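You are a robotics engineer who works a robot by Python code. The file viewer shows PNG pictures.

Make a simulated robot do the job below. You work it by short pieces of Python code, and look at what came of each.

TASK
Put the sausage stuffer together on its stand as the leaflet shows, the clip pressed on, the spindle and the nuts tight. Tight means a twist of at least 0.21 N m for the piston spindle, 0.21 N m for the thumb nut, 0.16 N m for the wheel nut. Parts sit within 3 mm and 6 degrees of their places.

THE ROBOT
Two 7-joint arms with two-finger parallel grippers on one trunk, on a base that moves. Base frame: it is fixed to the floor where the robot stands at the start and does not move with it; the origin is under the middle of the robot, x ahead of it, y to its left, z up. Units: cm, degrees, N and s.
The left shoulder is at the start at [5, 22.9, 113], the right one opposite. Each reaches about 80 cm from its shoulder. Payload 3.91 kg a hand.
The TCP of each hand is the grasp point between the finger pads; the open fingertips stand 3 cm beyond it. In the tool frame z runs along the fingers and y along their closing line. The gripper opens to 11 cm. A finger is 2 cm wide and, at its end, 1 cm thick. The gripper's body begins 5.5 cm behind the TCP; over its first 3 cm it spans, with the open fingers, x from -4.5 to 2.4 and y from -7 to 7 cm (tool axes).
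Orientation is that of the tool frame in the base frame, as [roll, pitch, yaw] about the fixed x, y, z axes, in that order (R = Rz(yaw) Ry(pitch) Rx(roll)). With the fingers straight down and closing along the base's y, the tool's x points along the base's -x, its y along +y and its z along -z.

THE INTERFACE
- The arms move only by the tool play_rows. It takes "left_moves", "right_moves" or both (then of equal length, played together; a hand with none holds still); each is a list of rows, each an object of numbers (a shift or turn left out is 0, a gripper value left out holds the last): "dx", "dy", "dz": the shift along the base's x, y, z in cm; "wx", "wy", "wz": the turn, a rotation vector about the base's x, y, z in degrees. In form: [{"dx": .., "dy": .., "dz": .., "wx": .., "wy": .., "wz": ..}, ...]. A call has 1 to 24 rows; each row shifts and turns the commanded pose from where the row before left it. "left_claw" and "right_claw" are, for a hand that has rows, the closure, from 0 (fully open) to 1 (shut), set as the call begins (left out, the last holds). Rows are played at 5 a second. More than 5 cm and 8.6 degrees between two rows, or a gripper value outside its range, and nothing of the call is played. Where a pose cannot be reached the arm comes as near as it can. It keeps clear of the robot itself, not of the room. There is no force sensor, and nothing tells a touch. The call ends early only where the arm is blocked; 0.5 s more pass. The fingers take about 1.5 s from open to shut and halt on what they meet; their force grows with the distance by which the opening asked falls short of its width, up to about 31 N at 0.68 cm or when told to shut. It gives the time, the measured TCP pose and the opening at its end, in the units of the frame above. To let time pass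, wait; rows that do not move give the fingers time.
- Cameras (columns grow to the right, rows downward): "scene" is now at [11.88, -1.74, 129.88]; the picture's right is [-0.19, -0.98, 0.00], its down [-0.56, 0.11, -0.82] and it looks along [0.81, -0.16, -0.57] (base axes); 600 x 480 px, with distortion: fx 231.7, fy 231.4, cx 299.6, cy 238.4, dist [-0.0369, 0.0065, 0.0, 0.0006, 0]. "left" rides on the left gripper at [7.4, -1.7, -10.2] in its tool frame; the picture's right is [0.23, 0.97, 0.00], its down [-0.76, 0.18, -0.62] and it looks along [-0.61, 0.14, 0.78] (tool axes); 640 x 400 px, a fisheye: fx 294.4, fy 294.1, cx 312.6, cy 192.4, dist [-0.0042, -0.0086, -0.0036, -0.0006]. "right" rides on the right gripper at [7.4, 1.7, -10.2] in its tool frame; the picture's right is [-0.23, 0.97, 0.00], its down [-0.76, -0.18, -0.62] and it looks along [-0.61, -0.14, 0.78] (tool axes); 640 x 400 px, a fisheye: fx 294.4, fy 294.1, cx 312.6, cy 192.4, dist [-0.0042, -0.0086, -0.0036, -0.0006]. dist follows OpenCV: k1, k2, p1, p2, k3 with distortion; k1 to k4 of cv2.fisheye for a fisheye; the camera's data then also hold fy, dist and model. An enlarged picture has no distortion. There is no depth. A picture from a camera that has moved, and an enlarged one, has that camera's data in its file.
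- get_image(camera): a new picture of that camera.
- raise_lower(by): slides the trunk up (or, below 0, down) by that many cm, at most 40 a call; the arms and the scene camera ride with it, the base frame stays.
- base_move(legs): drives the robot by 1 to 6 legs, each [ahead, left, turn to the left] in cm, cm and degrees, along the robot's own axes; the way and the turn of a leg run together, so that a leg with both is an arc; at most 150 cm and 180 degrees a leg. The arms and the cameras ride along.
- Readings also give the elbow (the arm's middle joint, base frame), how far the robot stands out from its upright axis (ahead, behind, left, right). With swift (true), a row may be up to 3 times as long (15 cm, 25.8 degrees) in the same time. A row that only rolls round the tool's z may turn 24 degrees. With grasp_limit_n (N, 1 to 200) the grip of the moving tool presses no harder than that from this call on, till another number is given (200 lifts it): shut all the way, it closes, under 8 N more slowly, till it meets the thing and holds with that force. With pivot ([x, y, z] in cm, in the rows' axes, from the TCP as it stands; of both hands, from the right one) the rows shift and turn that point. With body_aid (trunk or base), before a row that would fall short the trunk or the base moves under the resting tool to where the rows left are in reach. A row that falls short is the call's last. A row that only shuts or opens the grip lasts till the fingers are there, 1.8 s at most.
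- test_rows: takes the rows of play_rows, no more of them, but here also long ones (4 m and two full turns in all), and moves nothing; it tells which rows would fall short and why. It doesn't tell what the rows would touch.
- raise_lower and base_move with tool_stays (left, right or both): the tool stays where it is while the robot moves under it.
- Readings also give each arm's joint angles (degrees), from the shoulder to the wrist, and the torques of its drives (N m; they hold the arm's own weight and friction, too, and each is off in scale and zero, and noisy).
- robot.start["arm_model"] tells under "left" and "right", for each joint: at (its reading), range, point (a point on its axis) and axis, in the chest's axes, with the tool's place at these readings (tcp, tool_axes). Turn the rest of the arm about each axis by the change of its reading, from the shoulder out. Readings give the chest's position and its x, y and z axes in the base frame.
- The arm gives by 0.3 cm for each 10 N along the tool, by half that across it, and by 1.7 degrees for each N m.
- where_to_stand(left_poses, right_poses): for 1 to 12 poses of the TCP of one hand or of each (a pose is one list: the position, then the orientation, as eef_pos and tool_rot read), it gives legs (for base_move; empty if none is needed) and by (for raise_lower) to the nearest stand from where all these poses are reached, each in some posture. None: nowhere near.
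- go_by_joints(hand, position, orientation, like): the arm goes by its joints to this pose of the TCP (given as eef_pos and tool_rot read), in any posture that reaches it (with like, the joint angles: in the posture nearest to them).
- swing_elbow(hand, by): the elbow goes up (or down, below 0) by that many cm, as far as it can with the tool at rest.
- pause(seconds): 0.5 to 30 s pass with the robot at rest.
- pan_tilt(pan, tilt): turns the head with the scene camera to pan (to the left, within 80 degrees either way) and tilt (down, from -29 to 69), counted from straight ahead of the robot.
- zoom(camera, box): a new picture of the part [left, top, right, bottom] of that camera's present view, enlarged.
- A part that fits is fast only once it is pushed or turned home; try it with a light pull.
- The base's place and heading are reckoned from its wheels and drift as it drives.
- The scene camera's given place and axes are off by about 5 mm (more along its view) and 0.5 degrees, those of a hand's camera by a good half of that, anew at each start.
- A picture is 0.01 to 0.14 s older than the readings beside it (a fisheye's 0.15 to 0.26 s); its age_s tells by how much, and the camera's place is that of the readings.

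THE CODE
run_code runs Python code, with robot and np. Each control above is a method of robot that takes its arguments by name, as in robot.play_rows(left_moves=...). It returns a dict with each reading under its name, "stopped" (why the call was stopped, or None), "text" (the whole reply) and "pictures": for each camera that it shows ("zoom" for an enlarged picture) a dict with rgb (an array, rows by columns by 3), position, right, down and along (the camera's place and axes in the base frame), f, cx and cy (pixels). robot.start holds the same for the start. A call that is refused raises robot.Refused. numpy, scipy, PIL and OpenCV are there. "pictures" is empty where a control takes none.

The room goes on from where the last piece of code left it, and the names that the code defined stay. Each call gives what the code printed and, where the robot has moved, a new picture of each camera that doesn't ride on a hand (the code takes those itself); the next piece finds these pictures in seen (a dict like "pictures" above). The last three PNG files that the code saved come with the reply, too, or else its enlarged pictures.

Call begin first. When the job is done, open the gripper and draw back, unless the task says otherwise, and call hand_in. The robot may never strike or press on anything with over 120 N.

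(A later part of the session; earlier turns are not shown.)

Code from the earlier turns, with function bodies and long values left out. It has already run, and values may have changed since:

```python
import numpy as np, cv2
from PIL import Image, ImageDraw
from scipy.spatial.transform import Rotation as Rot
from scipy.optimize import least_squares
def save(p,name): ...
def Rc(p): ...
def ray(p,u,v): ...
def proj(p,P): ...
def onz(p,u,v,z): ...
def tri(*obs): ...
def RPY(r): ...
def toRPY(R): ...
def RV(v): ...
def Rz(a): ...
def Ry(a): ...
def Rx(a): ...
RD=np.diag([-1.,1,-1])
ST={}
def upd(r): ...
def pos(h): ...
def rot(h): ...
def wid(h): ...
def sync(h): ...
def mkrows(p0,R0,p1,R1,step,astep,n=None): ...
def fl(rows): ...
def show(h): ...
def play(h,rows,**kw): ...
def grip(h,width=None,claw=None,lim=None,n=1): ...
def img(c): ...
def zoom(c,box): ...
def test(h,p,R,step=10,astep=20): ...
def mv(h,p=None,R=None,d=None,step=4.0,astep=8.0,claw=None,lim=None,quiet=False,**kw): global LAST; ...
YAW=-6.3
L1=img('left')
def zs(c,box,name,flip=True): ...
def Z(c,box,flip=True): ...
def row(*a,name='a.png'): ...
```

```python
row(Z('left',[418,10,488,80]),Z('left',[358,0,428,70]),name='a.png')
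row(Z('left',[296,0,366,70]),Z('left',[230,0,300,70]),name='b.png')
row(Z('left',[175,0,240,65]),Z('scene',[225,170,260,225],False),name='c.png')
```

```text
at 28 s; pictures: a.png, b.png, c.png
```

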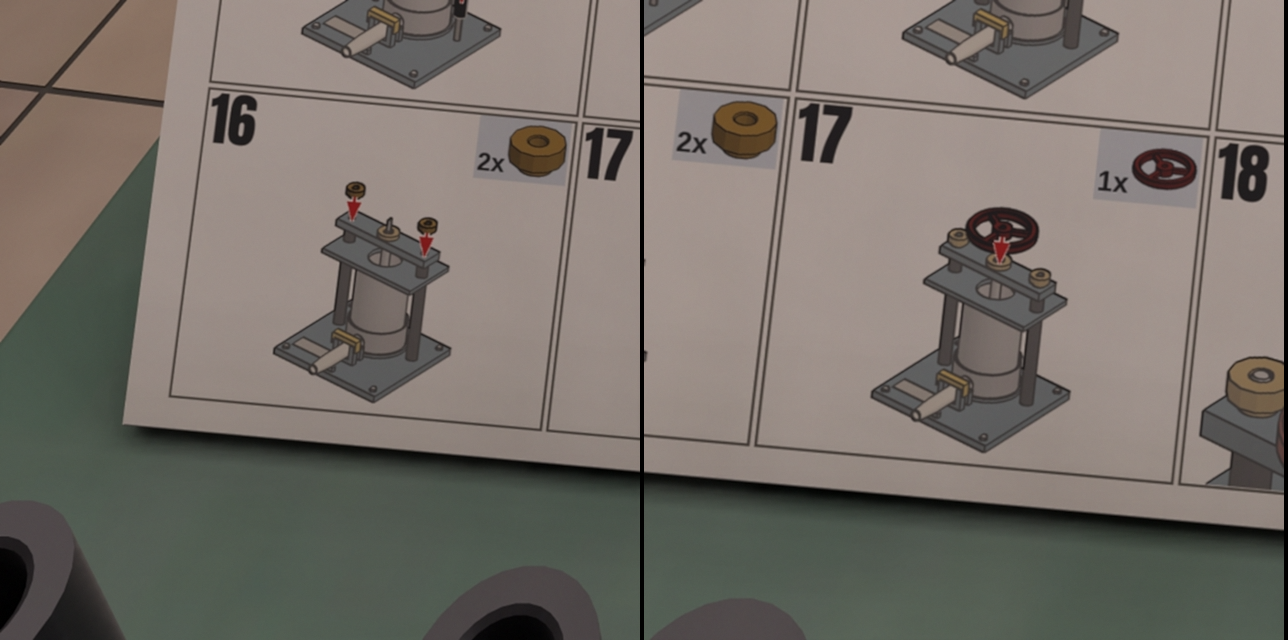

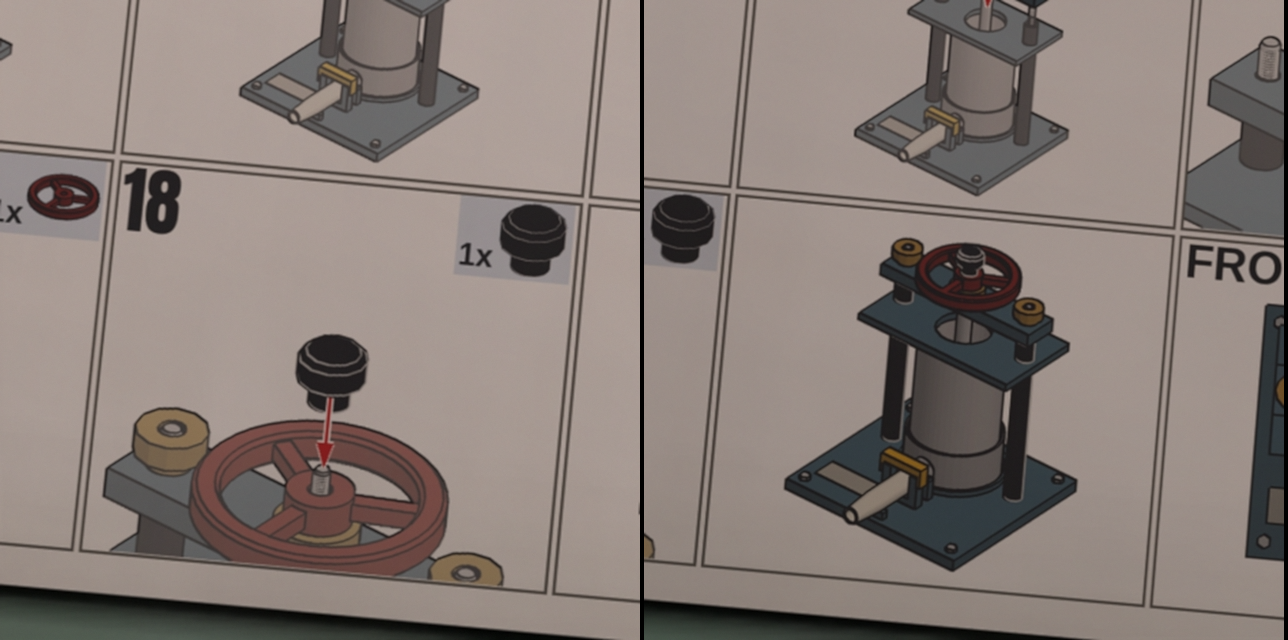

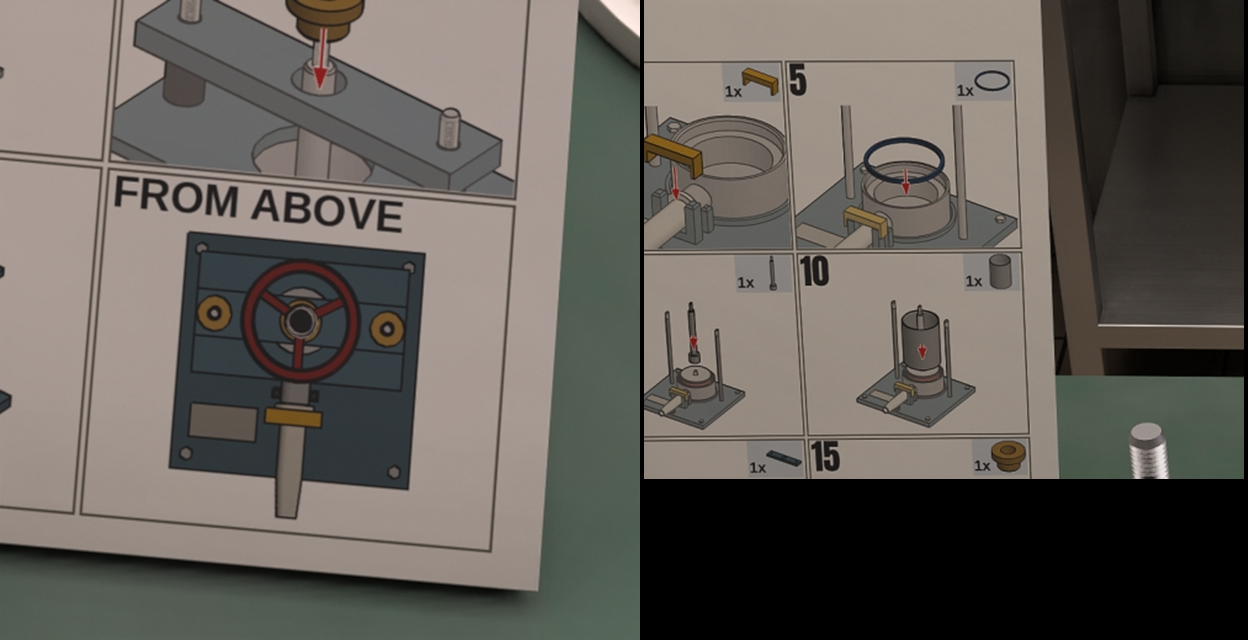

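```python
mv('left',[62,20,114],Rz(YAW+15)@RD)
t0=ST['t']
r=upd(robot.base_move(legs=[[8,0,0]])); print(r['text']); sync('left'); sync('right'); print(ST['t']-t0)
```

```text
left pos [ 62.1   20.4  114.02] rpy [ 179.9    0.4 -171.1] w 11.01 err [0.1  0.4  0.02] q [ 130.   72. -107.  113.  -71.  104. -123.]
t: 30.9
left_eef_pos: [70.11, 19.64, 113.88]
left_tool_rot: [179.8, 0.1, -171.0]
left_width: 11.01
left_joint angles: [129.7, 71.6, -106.8, 113.1, -70.6, 104.5, -123.0]
left_joint torques: [7.07, -7.1, 4.21, -2.46, 0.0, 0.02, -0.04]
left_elbow: [49.53, 39.62, 124.69]
right_eef_pos: [64.17, -48.9, 116.97]
right_tool_rot: [179.9, 0.0, 154.1]
right_width: 10.99
right_joint angles: [146.2, 66.8, -123.7, 106.7, -65.2, 102.7, -123.5]
right_joint torques: [12.46, -9.09, 7.59, -0.72, -0.11, 0.13, 0.02]
right_elbow: [37.97, -62.11, 128.54]
trunk travel left (down, up): [-39.8, 10.5]
robot x, y, heading: [29.66, -10.03, -5.7]
stands out: [42.9, 29.5, 58.3, 57.7]
chest position: [29.9, -10.18, 117.8]
chest axes: [[0.9947, -0.1028, -0.0007], [0.1028, 0.9947, 0.0], [0.0007, -0.0001, 1.0]]
head pan, tilt: [0.0, 40.1]
1.2999999999999972
at 31 s; pictures: scene
```

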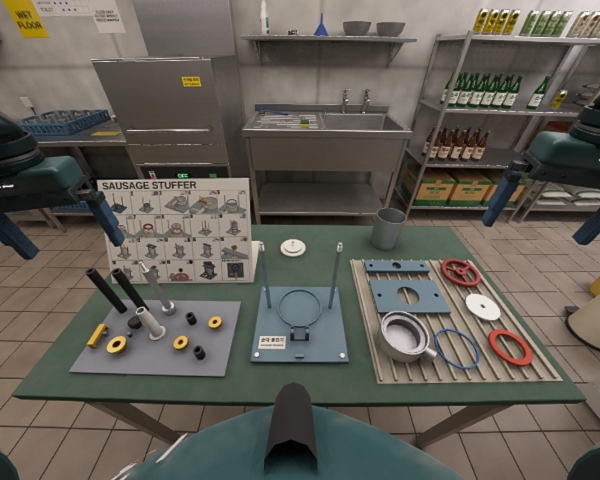

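```python
S3=seen['scene']
za=zoom('scene',[75,255,240,385]); zb=zoom('scene',[235,230,365,370]); zc=zoom('scene',[360,250,540,385])
```

```text
at 31 s; pictures: 062_zoom.png, 063_zoom.png, 064_zoom.png
```

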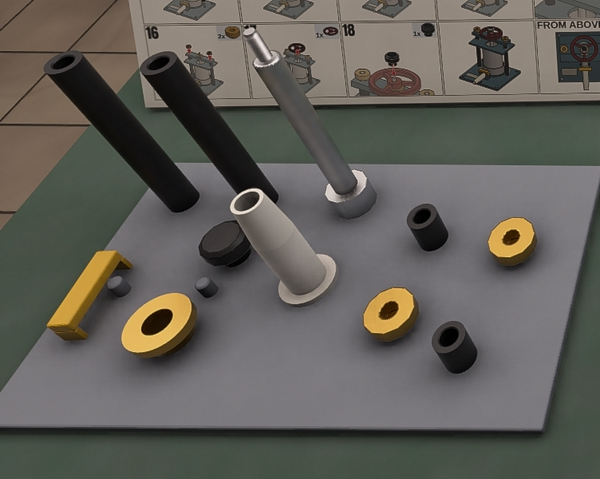

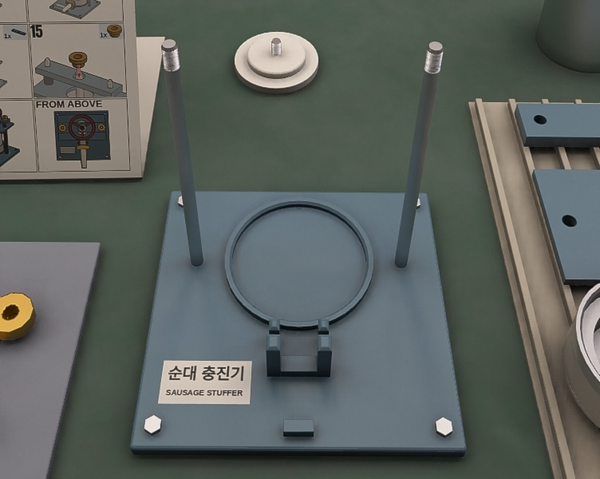

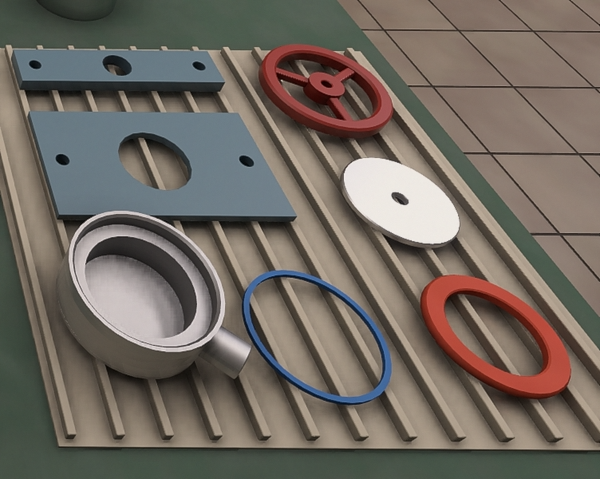

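```python
print(onz(zb,206,383,81), onz(zb,299,262,81), onz(zb,196,264,81), onz(zb,402,265,81))
mv('left',[66,32,113],Rz(YAW+20)@RD)
r=upd(robot.pan_tilt(pan=0,tilt=15))
mv('right',[72,-16,114],Rz(YAW)@RD)
def gridshot(h,plane,name):
    P=pos(h); R=rot(h); s=img('scene')
    c=proj(s,P+R@np.array([0,0,-10.])); z=zoom('scene',[c[0]-150,c[1]-120,c[0]+150,c[1]+120])
    im=Image.fromarray(z['rgb']).resize((1200,958)); d=ImageDraw.Draw(im)
    for a in range(-10,11,2):
        for b in range(-26,5,2):
            q=[0,a,b] if plane=='y' else [a,0,b]
            u,v=proj(z,P+R@np.array(q,float))*2
            col=(255,255,0) if a==0 or b%10==0 else (255,80,80)
            d.ellipse([u-1.5,v-1.5,u+1.5,v+1.5],fill=col)
    im.crop((250,0,950,958)).save(name)
gridshot('right','y','a.png')
mv('right',[72,-16,114],Rz(YAW-90)@RD)
gridshot('right','x','b.png')
```

```text
[67.24 -7.7  81.  ] [ 76.01 -14.98  81.  ] [76.64 -7.04 81.  ] [ 74.93 -22.88  81.  ]
!! ['t: 32.4', 'left hand out of reach, approached as far as the arm can: row 4 (row 4: joint 6 at its end (1 is at the shoulder); short by 1.6 cm and 1.0 degrees)', "left joints allow a turn about the tool's z of: [30.0, -300.0]"]
left pos [ 66.59  30.51 113.  ] rpy [-179.8    0.2 -167.3] w 11.01 err [ 0.59 -1.49  0.  ] q [ 131.   90. -103.  112.  -79.  115. -137.]
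right pos [ 71.77 -15.89 114.11] rpy [-180.     0.1  173.6] w 10.99 err [-0.23  0.11  0.11] q [ 129.   13. -110.   90.  -52.   82. -112.]
right pos [ 72.1  -15.91 114.02] rpy [-179.8    0.1   83.6] w 10.99 err [0.1  0.09 0.02] q [ 140.    7. -126.   90.  -37.   72.  -32.]
at 39 s; pictures: scene, a.png, b.png
```

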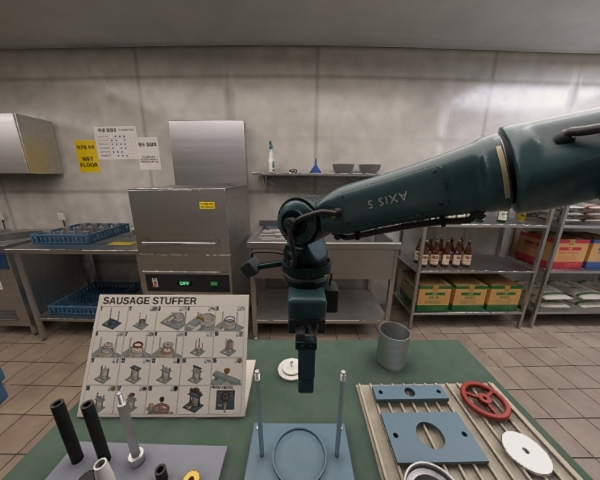

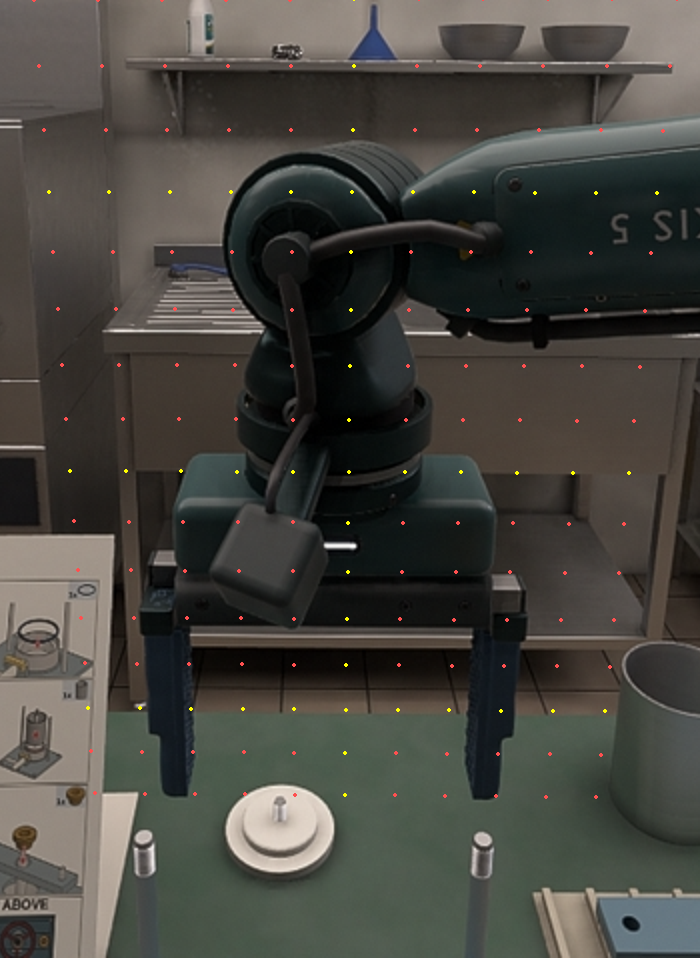

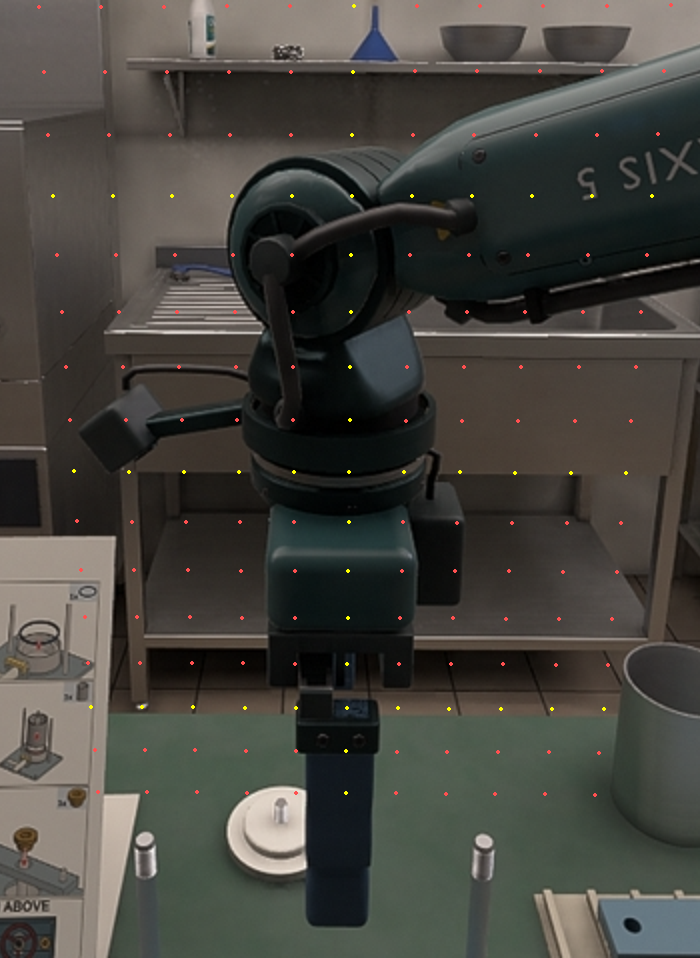

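```python
src3 = r'''
CAL={'left':np.zeros(6),'right':np.zeros(6),'scene':np.zeros(6)}
def tag(p,c):
    p=dict(p); p['cam']=c
    if c!='scene': p['Rt']=rot(c); p['Pt']=pos(c)
    else: p['Rt']=Rc(p).T
    p['raw']=(np.array(p['position'],float),Rc(p)); return p
def cor(p,cal=None):
    cal=CAL[p['cam']] if cal is None else cal
    q=dict(p); Rt=p['Rt']; P0,C0=p['raw']
    dR=Rt@RV(cal[3:6])@Rt.T; C=C0@dR.T
    q['position']=P0+Rt@cal[:3]; q['right'],q['down'],q['along']=C
    return q
def full(c): return cor(tag(img(c),c))
NOM={'left':(np.array([7.4,-1.7,-10.2]),np.array([[0.2275,0.9738,0],[-0.7615,0.178,-0.623],[-0.6067,0.1417,0.782]])),
     'right':(np.array([7.4,1.7,-10.2]),np.array([[-0.2275,0.9738,0],[-0.7615,-0.178,-0.623],[-0.6067,-0.1417,0.782]]))}
def nomcam(h):
    R=rot(h); C=NOM[h][1]@R.T
    return dict(position=pos(h)+R@NOM[h][0],right=C[0],down=C[1],along=C[2],f=294.4,fy=294.1,cx=312.6,cy=192.4,dist=np.array([-0.0042,-0.0086,-0.0036,-0.0006]),model='fisheye')
def look(c,P,rad):
    s=nomcam(c) if c!='scene' else img('scene')
    u,v=proj(s,P); D=np.linalg.norm(np.array(P)-s['position']); hs=max(s['f']*rad/D,20)
    W,H=(640,400) if c!='scene' else (600,480)
    if c=='scene':
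        cz=(np.array(P)-s['position'])@s['along']; hs=max(s['f']*rad/cz,20)
    hs=min(hs,H/2-1)
    u=np.clip(u,hs,W-hs); v=np.clip(v,hs,H-hs)
    return cor(tag(zoom(c,[u-hs,v-hs,u+hs,v+hs]),c))
def overlay(p,curves=(),pts=(),scale=1,col=(0,255,0)):
    im=Image.fromarray(p['rgb'])
    if scale!=1: im=im.resize((int(im.width*scale),int(im.height*scale)),Image.BICUBIC)
    d=ImageDraw.Draw(im)
    for c in curves:
        q=(np.atleast_2d(proj(p,c))+0.5)*scale-0.5
        for u,v in q: d.rectangle([u-0.5,v-0.5,u+0.5,v+0.5],fill=col)
    for P in pts:
        u,v=(proj(p,P)+0.5)*scale-0.5; d.line([u-6,v,u+6,v],fill=(255,0,255)); d.line([u,v-6,u,v+6],fill=(255,0,255))
    return np.array(im)
def sheet(ims,name,cols=4,size=320):
    ims=[np.array(Image.fromarray(x['rgb'] if isinstance(x,dict) else x).resize((size,size),Image.LANCZOS)) for x in ims]
    while len(ims)%cols: ims.append(np.zeros_like(ims[0]))
    save(np.vstack([np.hstack(ims[i:i+cols]) for i in range(0,len(ims),cols)]),name)
def row(*a,name='a.png'):
    a=[x['rgb'] if isinstance(x,dict) else x for x in a]
    h=max(x.shape[0] for x in a); save(np.hstack([np.pad(x,((0,h-x.shape[0]),(0,0),(0,0))) for x in a]),name)
def settle(s=0.5): upd(robot.pause(seconds=s))
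def circ(c,r,n=72,a0=0,a1=360,R=None):
    t=np.radians(np.linspace(a0,a1,n,endpoint=(a1-a0)<360)); q=np.stack([r*np.cos(t),r*np.sin(t),0*t],1)
    if R is not None: q=q@R.T
    return np.array(c,float)+q
def seg(a,b,n=12): return np.linspace(np.array(a,float),np.array(b,float),n)
'''
open('vis.py','w').write(src3); exec(src3)
r=upd(robot.pan_tilt(pan=0,tilt=40))
sync('left')
LAB=np.array([67.2,-7.7,81.0])
RC=[]
def calshot(h,p,yaw,tx=0,ty=0,L=None):
    mv(h,p,Rz(yaw)@Ry(ty)@Rx(tx)@RD,quiet=True); settle()
    z=look(h,LAB,4.2); L.append(z); return z
for p,yaw in [([67,-9,109],-96),([67,-8,109],-160),([65,-10,109],-220),([62,-10,100],-200)]:
    z=calshot('right',p,yaw,L=RC); show('right')
print({k:v for k,v in z.items() if k!='rgb'})
sheet([overlay(z,pts=[LAB]) for z in RC],'a.png')
```

```text
right pos [ 66.99  -9.07 109.07] rpy [-179.8    0.1   83.6] w 10.99 err [-0.01 -0.07  0.07] q [ 140.   -2. -123.   97.  -36.   62.  -21.]
right pos [ 67.01  -7.92 109.15] rpy [-179.7    0.1   19.8] w 10.99 err [0.01 0.08 0.15] q [ 144.   -7. -128.   95.  -27.   59.   37.]
right pos [ 65.07 -10.09 109.15] rpy [-179.8   -0.1  -40. ] w 10.99 err [ 0.07 -0.09  0.15] q [ 148.   -5. -129.  103.  -26.   56.   97.]
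right pos [ 62.03  -9.94 100.04] rpy [180.   0. -20.] w 10.99 err [0.03 0.06 0.04] q [ 141.   -9. -131.  111.  -37.   42.   89.]
{'position': array([ 68.39, -14.17, 110.33]), 'right': array([-0.55, -0.84, -0.  ]), 'down': array([-0.65,  0.43,  0.62]), 'along': array([-0.52,  0.34, -0.78]), 'f': 1554.8, 'cx': 629.3, 'cy': 1249.5, 'age_s': 0.235, 'cam': 'right', 'Rt': array([[ 0.94, -0.34, -0.  ],
       [-0.34, -0.94, -0.  ],
       [ 0.  ,  0.  , -1.  ]]), 'Pt': array([ 62.03,  -9.94, 100.04]), 'raw': (array([ 68.39, -14.17, 110.33]), array([[-0.55, -0.84, -0.  ],
       [-0.65,  0.43,  0.62],
       [-0.52,  0.34, -0.78]]))}
at 48 s; pictures: scene, a.png
```

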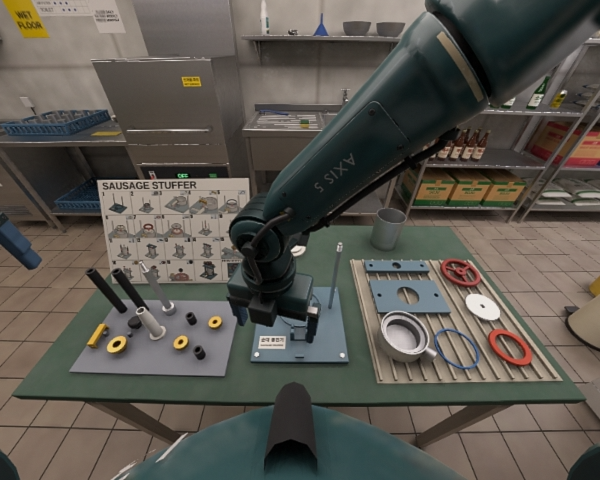

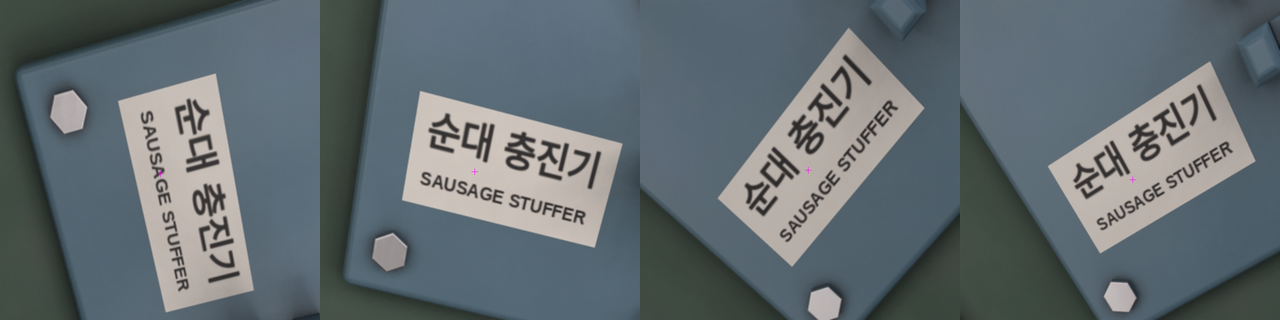

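```python
LAB=np.array([67.4,-8.6,81.0])
for p,yaw,tx,ty in [([63,-10,90],-180,0,0),([63,-10,90],-120,0,0),([63,-9,90],-70,0,0),([62,-9,90],-10,0,0),([63,-11,90],25,0,0),([60,-12,98],0,0,-15),([60,-14,100],-10,15,0),([60,-6,100],-10,-15,-10),([64,-9,110],-10,0,0),([56,-9,110],-10,0,0)]:
    z=calshot('right',p,yaw,tx,ty,L=RC); show('right')
def label_corners(z):
    a=z['rgb'].astype(float); g=a[...,0]
    gs=cv2.GaussianBlur(g,(0,0),1.2)
    m=((a[...,0]>a[...,2]+3)&(gs>110)).astype(np.uint8)
    m=cv2.morphologyEx(m,cv2.MORPH_OPEN,np.ones((3,3)))
    cs,_=cv2.findContours(m,cv2.RETR_EXTERNAL,cv2.CHAIN_APPROX_NONE)
    c=max(cs,key=cv2.contourArea); hull=cv2.convexHull(c)
    q=cv2.approxPolyDP(hull,0.03*cv2.arcLength(hull,True),True)[:,0].astype(float)
    if len(q)!=4 or q.min()<3 or q.max()>636: return None
    from scipy.ndimage import map_coordinates
    cen=q.mean(0); lines=[]
    for i in range(4):
        A,B=q[i],q[(i+1)%4]; t=(B-A)/np.linalg.norm(B-A); n=np.array([t[1],-t[0]])
        if n@(A-cen)<0: n=-n
        P=[]
        for s in np.linspace(0.1,0.9,40):
            o=A+(B-A)*s; k=np.arange(-7,7.01,0.25); pr=map_coordinates(gs,[(o[1]+k*n[1]),(o[0]+k*n[0])],order=1)
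            dg=np.maximum(-np.gradient(pr),0); dg=np.where(dg>0.4*dg.max(),dg,0); P.append(o+n*(dg@k)/dg.sum())
        P=np.array(P); vx,vy,x0,y0=cv2.fitLine(P.astype(np.float32),cv2.DIST_HUBER,0,0.01,0.01)[:,0]
        lines.append(np.cross([x0,y0,1],[x0+vx,y0+vy,1]).astype(float))
    C=np.array([np.cross(lines[i-1],lines[i]) for i in range(4)]); C=C[:,:2]/C[:,2:]
    W=np.array([onz(z,u,v,81) for u,v in C]); W=(W-W.mean(0))@Rz(YAW)
    order=[int(np.argmax(W[:,0]*sx+W[:,1]*sy)) for sx,sy in [(1,1),(1,-1),(-1,-1),(-1,1)]]
    return C[order]
for z in RC: z['C']=label_corners(z)
print([z['C'] is not None for z in RC])
sheet([overlay(z,pts=[LAB]) for z in RC],'a.png',cols=5,size=256)
```

```text
right pos [ 63.03 -10.12  90.1 ] rpy [179.9  -0.1  -0.2] w 10.99 err [ 0.03 -0.12  0.1 ] q [ 120.  -10. -134.  107.  -64.   39.   87.]
right pos [ 63.01 -10.12  90.08] rpy [180.    0.   59.8] w 10.99 err [ 0.01 -0.12  0.08] q [ 112.   -3. -126.  107.  -76.   50.   32.]
right pos [63.09 -9.13 90.05] rpy [179.8   0.1 109.9] w 10.99 err [ 0.09 -0.13  0.05] q [ 108.   -2. -122.  106.  -79.   55.  -17.]
right pos [62.04 -9.05 90.1 ] rpy [-179.7    0.2  169.7] w 10.99 err [ 0.04 -0.05  0.1 ] q [ 105.   -1. -120.  107.  -83.   58.  -74.]
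right pos [ 63.09 -11.02  90.13] rpy [-179.8    0.3 -155.2] w 10.99 err [ 0.09 -0.02  0.13] q [ 104.    4. -119.  109.  -85.   59. -111.]
right pos [ 59.93 -12.05  98.32] rpy [-179.9   14.8  180. ] w 10.99 err [-0.07 -0.05  0.32] q [ 120.    5. -114.  126.  -92.   62.  -67.]
right pos [ 59.9  -14.14 100.11] rpy [165.1  -0.1 170. ] w 10.99 err [-0.1  -0.14  0.11] q [ 115.   24. -112.  128.  -82.   53.  -76.]
right pos [ 60.1   -6.09 100.01] rpy [-165.    10.1  170. ] w 10.99 err [ 0.1  -0.09  0.01] q [ 120.  -13. -109.  102.  -69.   78.  -69.]
right pos [ 63.89  -9.14 110.09] rpy [180.    0.1 169.8] w 10.99 err [-0.11 -0.14  0.09] q [121.   8. -99. 102. -61.  80. -86.]
right pos [ 55.88  -9.   110.18] rpy [-179.9    0.1  169.8] w 10.99 err [-0.12  0.    0.18] q [125.   8. -95. 116. -58.  76. -73.]
[True, True, True, True, True, True, True, True, True, True, True, True, True, True]
at 67 s; pictures: scene, a.png
```

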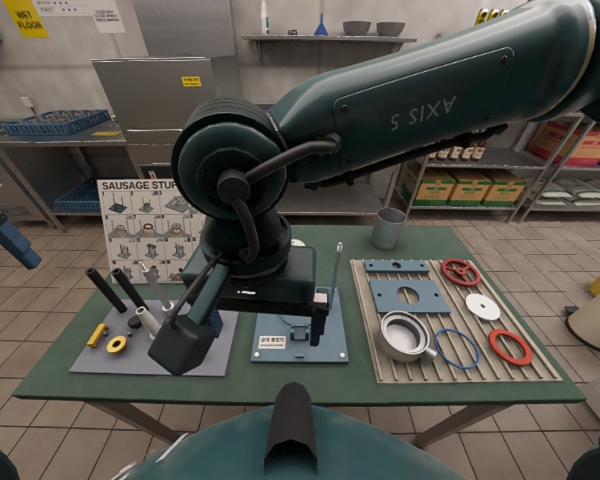

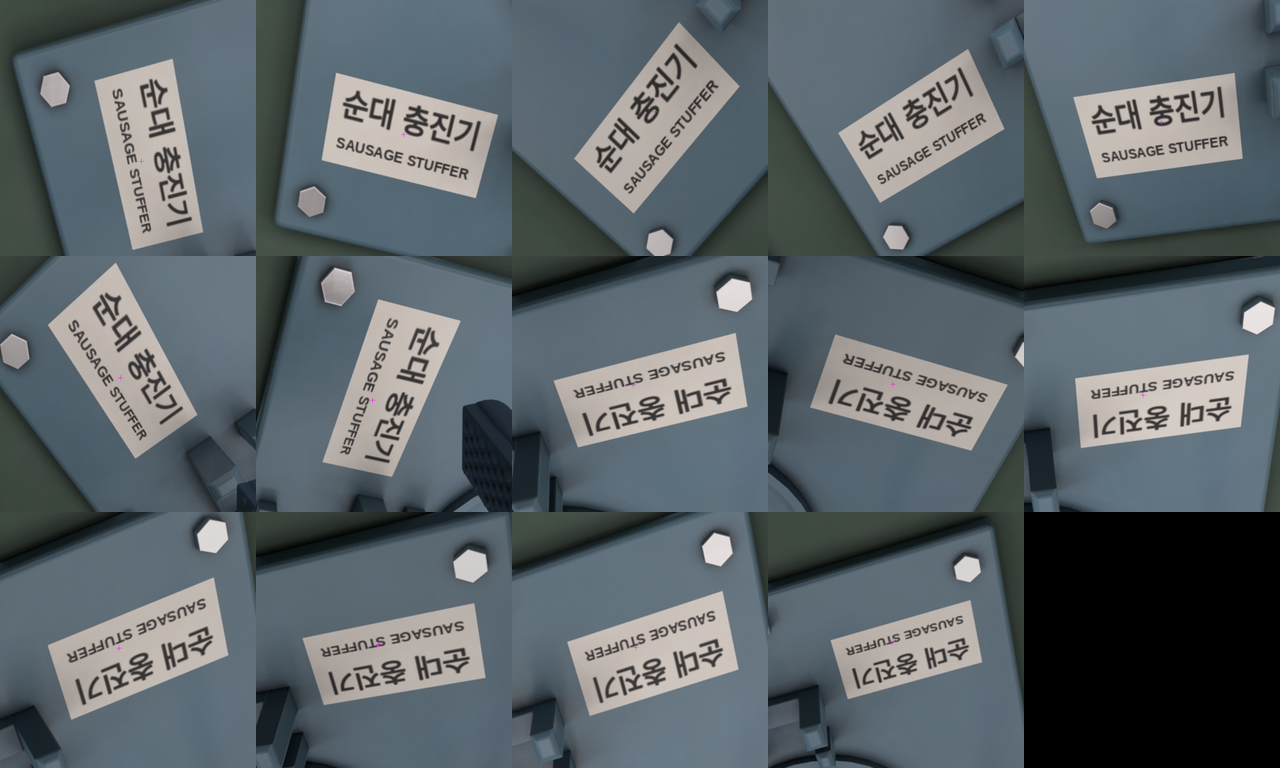

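```python
def labpts(x):
    return np.array([[sx*x[4]/2,sy*x[5]/2,0] for sx,sy in [(1,1),(1,-1),(-1,-1),(-1,1)]])@Rz(x[3]).T+x[:3]
def calib(L,fix=None):
    def res(x):
        o=[]
        for z in L:
            if z['C'] is None: continue
            q=cor(z,x[:6]); P=labpts(x[6:]); D=(P-q['position'])@q['along']
            o.append(((proj(q,P)-z['C'])*(D/q['f'])[:,None]).ravel())
        return np.concatenate(o+[x[:3]*0.02/0.3,x[3:6]*0.02/0.3])
    s=least_squares(res,np.r_[np.zeros(6),LAB,YAW,3,5.5])
    r=res(s.x)[:-6].reshape(-1,4,2)
    np.set_printoptions(precision=3)
    print('cal',s.x[:6],'label',s.x[6:],'rms',r.std()); print(r.mean(1).T)
    print('sd',np.sqrt(np.diag(np.linalg.inv(s.jac.T@s.jac)))*r.std()*2)
    np.set_printoptions(precision=2)
    return s.x
xr=calib(RC)
```

```text
cal [ 0.109 -0.198 -0.32   0.141  0.272  0.024] label [67.534 -8.313 81.465 -6.132  2.968  6.129] rms 0.06095191376689698
[[-0.003 -0.085  0.108 -0.027 -0.018 -0.008  0.024 -0.013  0.042 -0.005 -0.001 -0.012 -0.009  0.008]
 [-0.021 -0.017  0.009  0.058 -0.147  0.064  0.052 -0.057 -0.011  0.108  0.135 -0.091 -0.021 -0.063]]
sd [0.095 0.07  0.177 0.12  0.118 0.364 0.033 0.033 0.139 0.464 0.037 0.049]
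at 67 s; pictures: none, as the robot has not moved
```

```python
def pert(q,e):
    q=dict(q); dR=RV(e[3:6]); C=Rc(q)@dR.T
    q['position']=q['Pt']+dR@(q['position']-q['Pt'])+e[:3]; q['right'],q['down'],q['along']=C; return q
def calib(L,sp=0.04,sa=0.12):
    L=[z for z in L if z['C'] is not None]; n=len(L)
    def res(x):
        o=[]
        for i,z in enumerate(L):
            q=pert(cor(z,x[:6]),x[12+6*i:18+6*i]); P=labpts(x[6:12])
            o.append((proj(q,P)-z['C']).ravel()/0.4)
        E=x[12:].reshape(n,6)
        return np.concatenate(o+[x[:3]/0.3,x[3:6]/0.3,(E/np.array([sp]*3+[sa]*3)).ravel()])
    s=least_squares(res,np.r_[np.zeros(6),LAB,YAW,3,6,np.zeros(6*n)])
    r=res(s.x); E=s.x[12:].reshape(n,6)
    np.set_printoptions(precision=3)
    print('cal',s.x[:6],'label',s.x[6:12],'px rms',r[:8*n].std()*0.4,'E rms',E.std(0))
    print('sd',np.sqrt(np.diag(np.linalg.inv(s.jac.T@s.jac)))[:12])
    np.set_printoptions(precision=2)
    return s.x[:12],E
xr,E=calib(RC); print(E)
print([ (z['Pt']+z['Rt']@NOM['right'][0]-z['raw'][0]).round(2) for z in RC[:5]])
print([ Rot.from_matrix((NOM['right'][1]@z['Rt'].T).T@z['raw'][1]).as_rotvec(degrees=True).round(2) for z in RC[:5]])
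```

```text
cal [ 0.213 -0.21  -0.471  0.063  0.26   0.083] label [67.588 -8.291 81.323 -6.222  3.002  6.195] px rms 0.11070748268483595 E rms [0.041 0.026 0.037 0.062 0.088 0.055]
sd [0.034 0.044 0.114 0.062 0.064 0.214 0.018 0.023 0.11  0.218 0.005 0.01 ]
[[ 0.01 -0.   -0.01  0.   -0.04  0.04]
 [ 0.    0.04 -0.03  0.16 -0.01 -0.09]
 [-0.02  0.01 -0.03 -0.01  0.12 -0.07]
 [-0.03  0.03  0.04  0.11  0.05  0.03]
 [ 0.1  -0.02 -0.03 -0.05 -0.11 -0.02]
 [-0.03 -0.02  0.05 -0.03  0.01  0.05]
 [ 0.03 -0.02 -0.01  0.01 -0.03  0.04]
 [-0.05  0.03 -0.05  0.06  0.12  0.  ]
 [-0.04  0.02  0.01 -0.    0.07  0.11]
 [ 0.03 -0.03  0.08 -0.03 -0.1  -0.01]
 [ 0.05 -0.05  0.03 -0.08 -0.16 -0.09]
 [-0.03  0.02 -0.03  0.05  0.13 -0.04]
 [ 0.02 -0.   -0.02 -0.01 -0.05 -0.04]
 [-0.03  0.01  0.02  0.04  0.07 -0.  ]]
[array([ 0.  , -0.03, -0.01]), array([ 0.02,  0.17, -0.04]), array([ 0.03, -0.07, -0.06]), array([ 0.01,  0.1 , -0.09]), array([ 0.22, -0.09, -0.04])]
[array([-0.02, -0.  ,  0.04]), array([-0.03,  0.09, -0.01]), array([-0.01,  0.08,  0.02]), array([-0.12,  0.02,  0.06]), array([ 0.12,  0.11, -0.  ])]
at 67 s; pictures: none, as the robot has not moved
```

```python
mv('right',[63,-10,95],Rz(-60)@RD)
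for i in range(6):
    z=look('right',LAB,4.2); C=label_corners(z); W=np.array([onz(cor(z,xr[:6]),u,v,81.32) for u,v in C]).mean(0)
    print(round(ST['t'],1),pos('right'),ST['right_tool_rot'],ST['chest position'],z['raw'][0],(z['Pt']+z['Rt']@NOM['right'][0]-z['raw'][0]),W,z['cx'],z['cy'],C[0])
    settle(0.5 if i<3 else 2)
r=robot.zoom(camera='right',box=[200,0,400,200]); print(r.keys(), r['text'])
```

```text
right pos [ 62.97 -10.1   95.08] rpy [-179.9   -0.3  119.8] w 10.99 err [-0.03 -0.1   0.08] q [ 116.    1. -120.  109.  -71.   56.  -31.]
68.6 [ 62.97 -10.1   95.08] [-179.9, -0.3, 119.8] [29.87, -10.23, 117.69] [ 60.86  -2.77 105.28] [-0.05 -0.1   0.04] [67.59 -8.24 81.32] -19.2 964.1 [528.02 194.26]
69.1 [ 62.97 -10.09  95.08] [-179.9, -0.3, 119.9] [29.88, -10.22, 117.68] [ 60.93  -2.84 105.48] [-0.13 -0.03 -0.16] [67.71 -8.35 81.32] -20.0 964.8 [524.69 190.34]
69.6 [ 62.97 -10.09  95.09] [-179.9, -0.3, 119.9] [29.88, -10.22, 117.68] [ 60.93  -2.84 105.48] [-0.13 -0.03 -0.15] [67.72 -8.34 81.32] -19.6 964.8 [526.07 189.93]
70.1 [ 62.97 -10.09  95.09] [-179.9, -0.3, 119.9] [29.88, -10.22, 117.68] [ 60.93  -2.84 105.48] [-0.13 -0.03 -0.15] [67.72 -8.34 81.32] -19.6 964.8 [526.05 190.03]
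72.1 [ 62.97 -10.09  95.09] [-179.9, -0.3, 119.9] [29.88, -10.22, 117.68] [ 60.93  -2.84 105.48] [-0.13 -0.03 -0.15] [67.72 -8.34 81.32] -19.6 964.8 [526.03 190.16]
74.1 [ 62.97 -10.09  95.09] [-179.9, -0.3, 119.9] [29.88, -10.22, 117.68] [ 60.93  -2.84 105.48] [-0.13 -0.03 -0.15] [67.72 -8.34 81.32] -19.6 964.8 [526.02 190.13]
dict_keys(['stopped', 'text', '2.55 times; it has an f, cx and cy of its own', 'pictures']) 2.55 times; it has an f, cx and cy of its own
at 76 s; pictures: scene, 128_zoom.png, 130_zoom.png, 132_zoom.png
```

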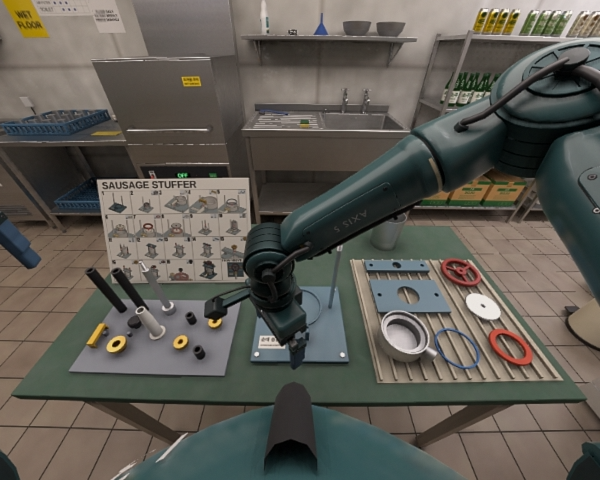

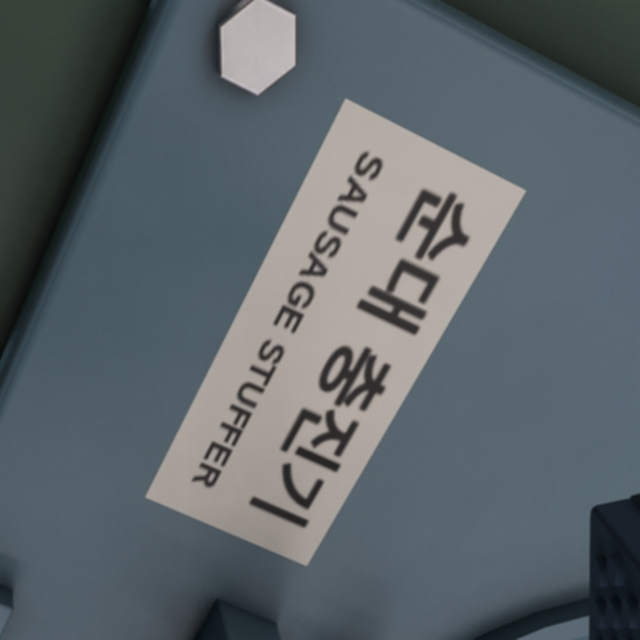

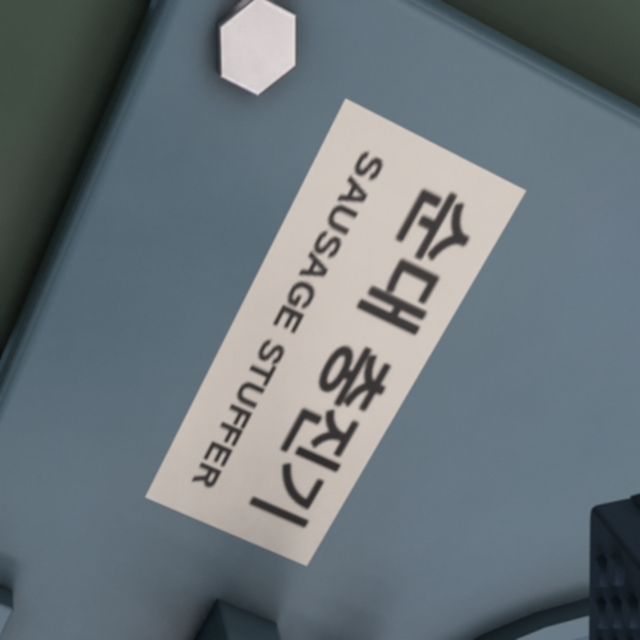

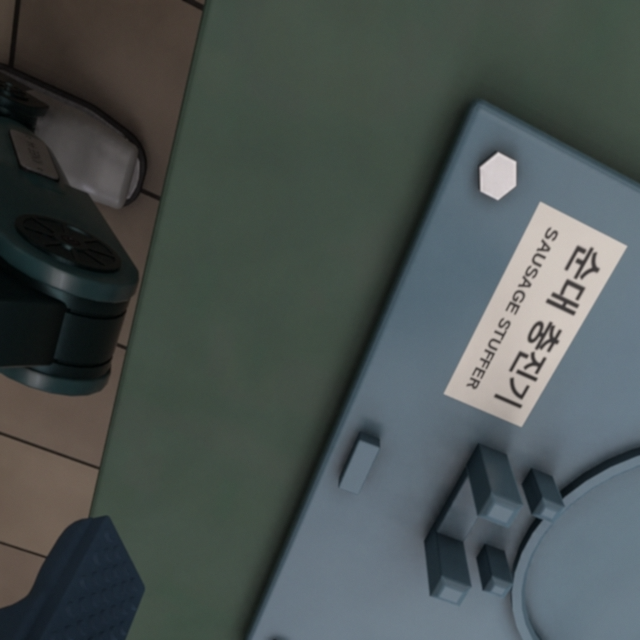

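```python
for h in NOM:
    U,_,Vt=np.linalg.svd(NOM[h][1]); NOM[h]=(NOM[h][0],U@Vt)
WP,WR=0,0
def cor(p,cal=None):
    c=p['cam']; cal=CAL[c] if cal is None else cal
    q=dict(p); Rt=p['Rt']; P0,C0=p['raw']
    if c!='scene':
        Rcam=C0.T@NOM[c][1]
        Rt=Rot.from_rotvec(WR*Rot.from_matrix(Rcam@Rt.T).as_rotvec()).as_matrix()@Rt
        P0=(1-WP)*(p['Pt']+Rt@NOM[c][0])+WP*P0; C0=NOM[c][1]@Rt.T
        q['Rh']=Rt; q['Ph']=P0-Rt@NOM[c][0]
    dR=Rt@RV(cal[3:6])@Rt.T; C=C0@dR.T
    q['position']=P0+Rt@cal[:3]; q['right'],q['down'],q['along']=C
    return q
for WP,WR in [(0,0),(0,0.5),(0,1),(0.2,0.3)]:
    print(WP,WR); xr,E=calib(RC,0.02,0.06)
```

```text
0 0
cal [ 0.184 -0.248 -0.245  0.022  0.287 -0.06 ] label [67.594 -8.326 81.013 -6.08   3.005  6.201] px rms 0.22740311343279954 E rms [0.019 0.017 0.024 0.038 0.053 0.051]
sd [0.023 0.029 0.066 0.041 0.041 0.155 0.01  0.014 0.062 0.158 0.004 0.007]
0 0.5
cal [ 0.187 -0.25  -0.278  0.016  0.275 -0.065] label [67.595 -8.324 81.042 -6.077  3.005  6.202] px rms 0.22064097201663424 E rms [0.019 0.018 0.024 0.041 0.06  0.042]
sd [0.023 0.029 0.066 0.041 0.041 0.155 0.01  0.014 0.062 0.158 0.004 0.007]
0 1
cal [ 0.19  -0.253 -0.311  0.01   0.262 -0.071] label [67.596 -8.322 81.073 -6.073  3.006  6.203] px rms 0.21940999927144833 E rms [0.021 0.02  0.025 0.047 0.071 0.038]
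sd [0.023 0.029 0.066 0.041 0.041 0.155 0.01  0.014 0.062 0.158 0.004 0.007]
0.2 0.3
cal [ 0.195 -0.238 -0.295  0.036  0.268 -0.03 ] label [67.592 -8.319 81.087 -6.108  3.004  6.199] px rms 0.20014305550198286 E rms [0.017 0.014 0.022 0.029 0.052 0.046]
sd [0.023 0.029 0.066 0.041 0.041 0.155 0.01  0.014 0.062 0.158 0.004 0.007]
at 76 s; pictures: none, as the robot has not moved
```

```python
WP,WR=0.15,0.3
xr,E=calib(RC,0.025,0.06); CAL['right']=xr[:6]
mv('right',[62,-12,108],Rz(-20)@RD,quiet=True); mv('right',[66,-42,108],Rz(-20)@RD)
LAB=np.array([67.6,-8.3,81.05])
LC=[]
mv('left',[64,15,110],Rz(10)@RD)
for p,yaw,tx,ty in [([65,-8,110],0,0,0),([57,-8,110],0,0,0),([67,-8,109],80,0,0),([67,-8,109],150,0,0),([66,-7,109],220,0,0),([62,-8,100],200,0,0),([63,-9,90],180,0,0),([63,-9,90],120,0,0),([63,-9,90],60,0,0),([62,-9,90],0,0,0),([63,-7,90],-35,0,0),([60,-8,98],0,0,-15),([60,-13,100],0,15,0),([60,-4,100],0,-15,-10)]:
    z=calshot('left',p,yaw,tx,ty,L=LC); show('left')
for z in LC: z['C']=label_corners(z)
print([z['C'] is not None for z in LC])
sheet([overlay(z,pts=[LAB]) for z in LC],'a.png',cols=7,size=160)
xl,E=calib(LC,0.025,0.06)
```

```text
cal [ 0.189 -0.239 -0.29   0.033  0.279 -0.037] label [67.592 -8.32  81.071 -6.101  3.005  6.2  ] px rms 0.17620609363080086 E rms [0.021 0.017 0.028 0.024 0.043 0.044]
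sd [0.025 0.031 0.074 0.044 0.045 0.163 0.012 0.015 0.07  0.166 0.004 0.007]
right pos [ 66.09 -42.27 108.01] rpy [180.    0.  160.2] w 10.99 err [ 0.09 -0.27  0.01] q [ 126.   63. -116.  116.  -73.   90. -117.]
left pos [ 63.81  15.16 110.  ] rpy [ 179.8   -0.2 -169.7] w 11.01 err [-0.19  0.16  0.  ] q [ 128.   74. -107.  131.  -69.   99. -107.]
left pos [ 64.82  -7.87 110.18] rpy [-179.8   -0.1 -179.8] w 11.01 err [-0.18  0.13  0.18] q [ 120.   28. -100.  116.  -64.   83.  -90.]
left pos [ 56.87  -7.9  110.23] rpy [-179.8   -0.1 -179.8] w 11.01 err [-0.13  0.1   0.23] q [124.  26. -96. 128. -59.  79. -77.]
left pos [ 66.92  -7.81 109.33] rpy [179.9   0.  -99.8] w 11.01 err [-0.08  0.19  0.33] q [ 129.   24. -113.  112.  -58.   74.  -18.]
left pos [ 66.98  -7.85 109.05] rpy [179.7   0.  -30. ] w 11.01 err [-0.02  0.15  0.05] q [ 139.   19. -125.  112.  -48.   64.   45.]
left pos [ 66.1   -6.73 109.11] rpy [180.    0.3  40.1] w 11.01 err [0.1  0.27 0.11] q [ 144.   19. -128.  116.  -45.   62.  112.]
left pos [ 61.99  -7.73 100.15] rpy [179.9  -0.1  20.1] w 11.01 err [-0.01  0.27  0.15] q [ 136.   12. -131.  125.  -59.   47.  110.]
left pos [62.85 -8.95 89.94] rpy [-179.8    0.     0.2] w 11.01 err [-0.15  0.05 -0.06] q [ 118.    6. -136.  119.  -79.   42.  102.]
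left pos [63.08 -8.83 90.2 ] rpy [-179.8    0.1  -59.8] w 11.01 err [0.08 0.17 0.2 ] q [ 113.   12. -130.  119.  -85.   50.   44.]
left pos [63.02 -8.87 90.04] rpy [ 179.9    0.1 -119.6] w 11.01 err [0.02 0.13 0.04] q [ 111.   13. -128.  119.  -86.   52.  -16.]
left pos [61.97 -8.99 90.08] rpy [-179.9   -0.2 -180. ] w 11.01 err [-0.03  0.01  0.08] q [ 110.   14. -127.  121.  -88.   53.  -74.]
left pos [62.94 -6.76 90.1 ] rpy [-180.    -0.1  145. ] w 11.01 err [-0.06  0.24  0.1 ] q [ 110.   18. -128.  122.  -89.   53. -112.]
left pos [60.08 -7.82 98.03] rpy [-180.    14.9 -179.8] w 11.01 err [0.08 0.18 0.03] q [ 124.   13. -120.  136.  -94.   60.  -56.]
left pos [ 59.85 -12.77 100.1 ] rpy [ 165.     0.2 -180. ] w 11.01 err [-0.15  0.23  0.1 ] q [ 119.    2. -113.  112.  -64.   76.  -77.]
left pos [ 59.84  -4.21 100.18] rpy [-166.1    9.6  179.9] w 11.01 err [-0.16 -0.21  0.18] q [ 124.   37. -122.  144.  -96.   52.  -71.]
[True, True, True, True, True, True, True, True, True, True, True, True, True, True]
cal [-0.01  -0.197 -0.032 -0.043 -0.111 -0.211] label [67.594 -8.288 81.292 -5.778  3.02   6.235] px rms 0.2335481293026097 E rms [0.041 0.037 0.04  0.055 0.061 0.043]
sd [0.024 0.032 0.075 0.043 0.044 0.166 0.01  0.015 0.071 0.169 0.004 0.007]
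at 112 s; pictures: scene, a.png
```

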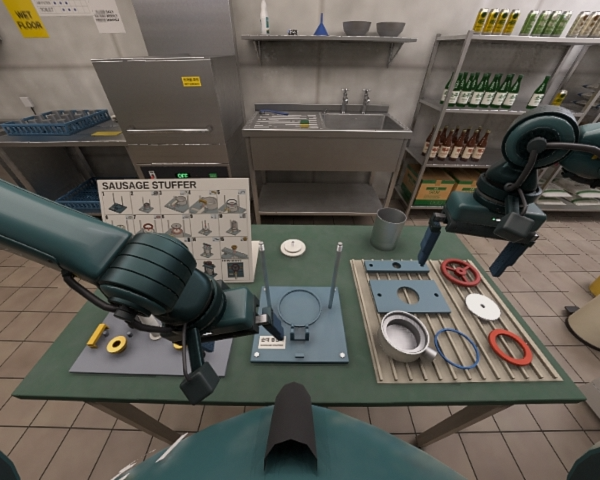

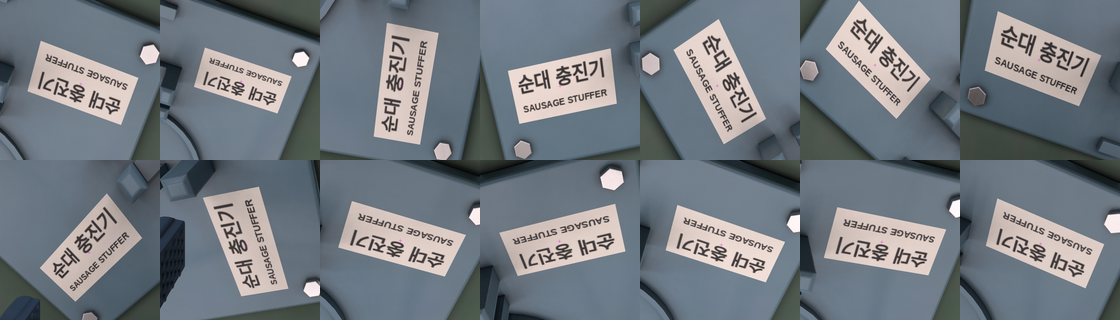

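```python
def calib2():
    L=RC+LC; n=len(L)
    def res(x):
        o=[]
        for i,z in enumerate(L):
            q=pert(cor(z,x[:6] if z['cam']=='right' else x[6:12]),x[18+6*i:24+6*i]); P=labpts(x[12:18])
            o.append((proj(q,P)-z['C']).ravel()/0.4)
        E=x[18:].reshape(n,6)
        return np.concatenate(o+[x[:12]/0.3,(E/np.array([0.035]*3+[0.07]*3)).ravel()])
    s=least_squares(res,np.r_[xr[:6],xl[:6],xr[6:],np.zeros(6*n)])
    print(s.x[:18].round(3)); E=s.x[18:].reshape(n,6); print(E[14:]); return s.x[:18]
xx=calib2(); CAL['right']=xx[:6]; CAL['left']=xx[6:12]
CEN=np.array([76.0,-15.2,81.1])
mv('left',[64,-10,110],Rz(0)@RD,quiet=True)
V=[]
for p,yaw in [([72,-15,109],-6),([75,-12,109],84)]:
    mv('left',p,Rz(yaw)@RD); settle()
    V.append((look('left',CEN,9),look('left',[68.5,-14.4,83],4.5)))
row(V[0][0],V[0][1],name='a.png'); row(V[1][0],V[1][1],name='b.png')
```

```text
[ 0.21 -0.25 -0.47  0.04  0.29 -0.16 -0.03 -0.18  0.16 -0.06 -0.09 -0.02 67.59 -8.3  81.17 -5.97  3.01  6.22]
[[-0.01  0.02 -0.03  0.04  0.02 -0.02]
 [ 0.02  0.03 -0.    0.05 -0.03  0.02]
 [ 0.03 -0.04 -0.08 -0.1  -0.05  0.09]
 [ 0.05 -0.    0.01  0.01 -0.09  0.07]
 [-0.04  0.01 -0.02  0.03  0.08 -0.03]
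 [-0.04  0.01 -0.01  0.02  0.06  0.  ]
 [ 0.11  0.03 -0.02  0.02 -0.06  0.  ]
 [-0.08 -0.04 -0.1  -0.07  0.08 -0.05]
 [-0.    0.03  0.05  0.04 -0.01 -0.09]
 [ 0.04  0.1   0.06  0.09 -0.04  0.02]
 [ 0.04 -0.07  0.03 -0.04 -0.03 -0.03]
 [-0.06 -0.02  0.1  -0.02 -0.01  0.02]
 [-0.01 -0.04  0.03 -0.01 -0.01  0.01]
 [ 0.02 -0.02 -0.03 -0.   -0.   -0.03]]
left pos [ 72.1  -15.23 109.14] rpy [179.1  -0.8 174.2] w 11.01 err [ 0.1  -0.23  0.14] q [ 120.   10. -109.   90.  -59.   80. -108.]
left pos [ 74.99 -12.27 109.22] rpy [179.1  -0.2 -95.6] w 11.01 err [-0.01 -0.27  0.22] q [ 130.   10. -124.   89.  -46.   71.  -31.]
at 118 s; pictures: scene, a.png, b.png
```

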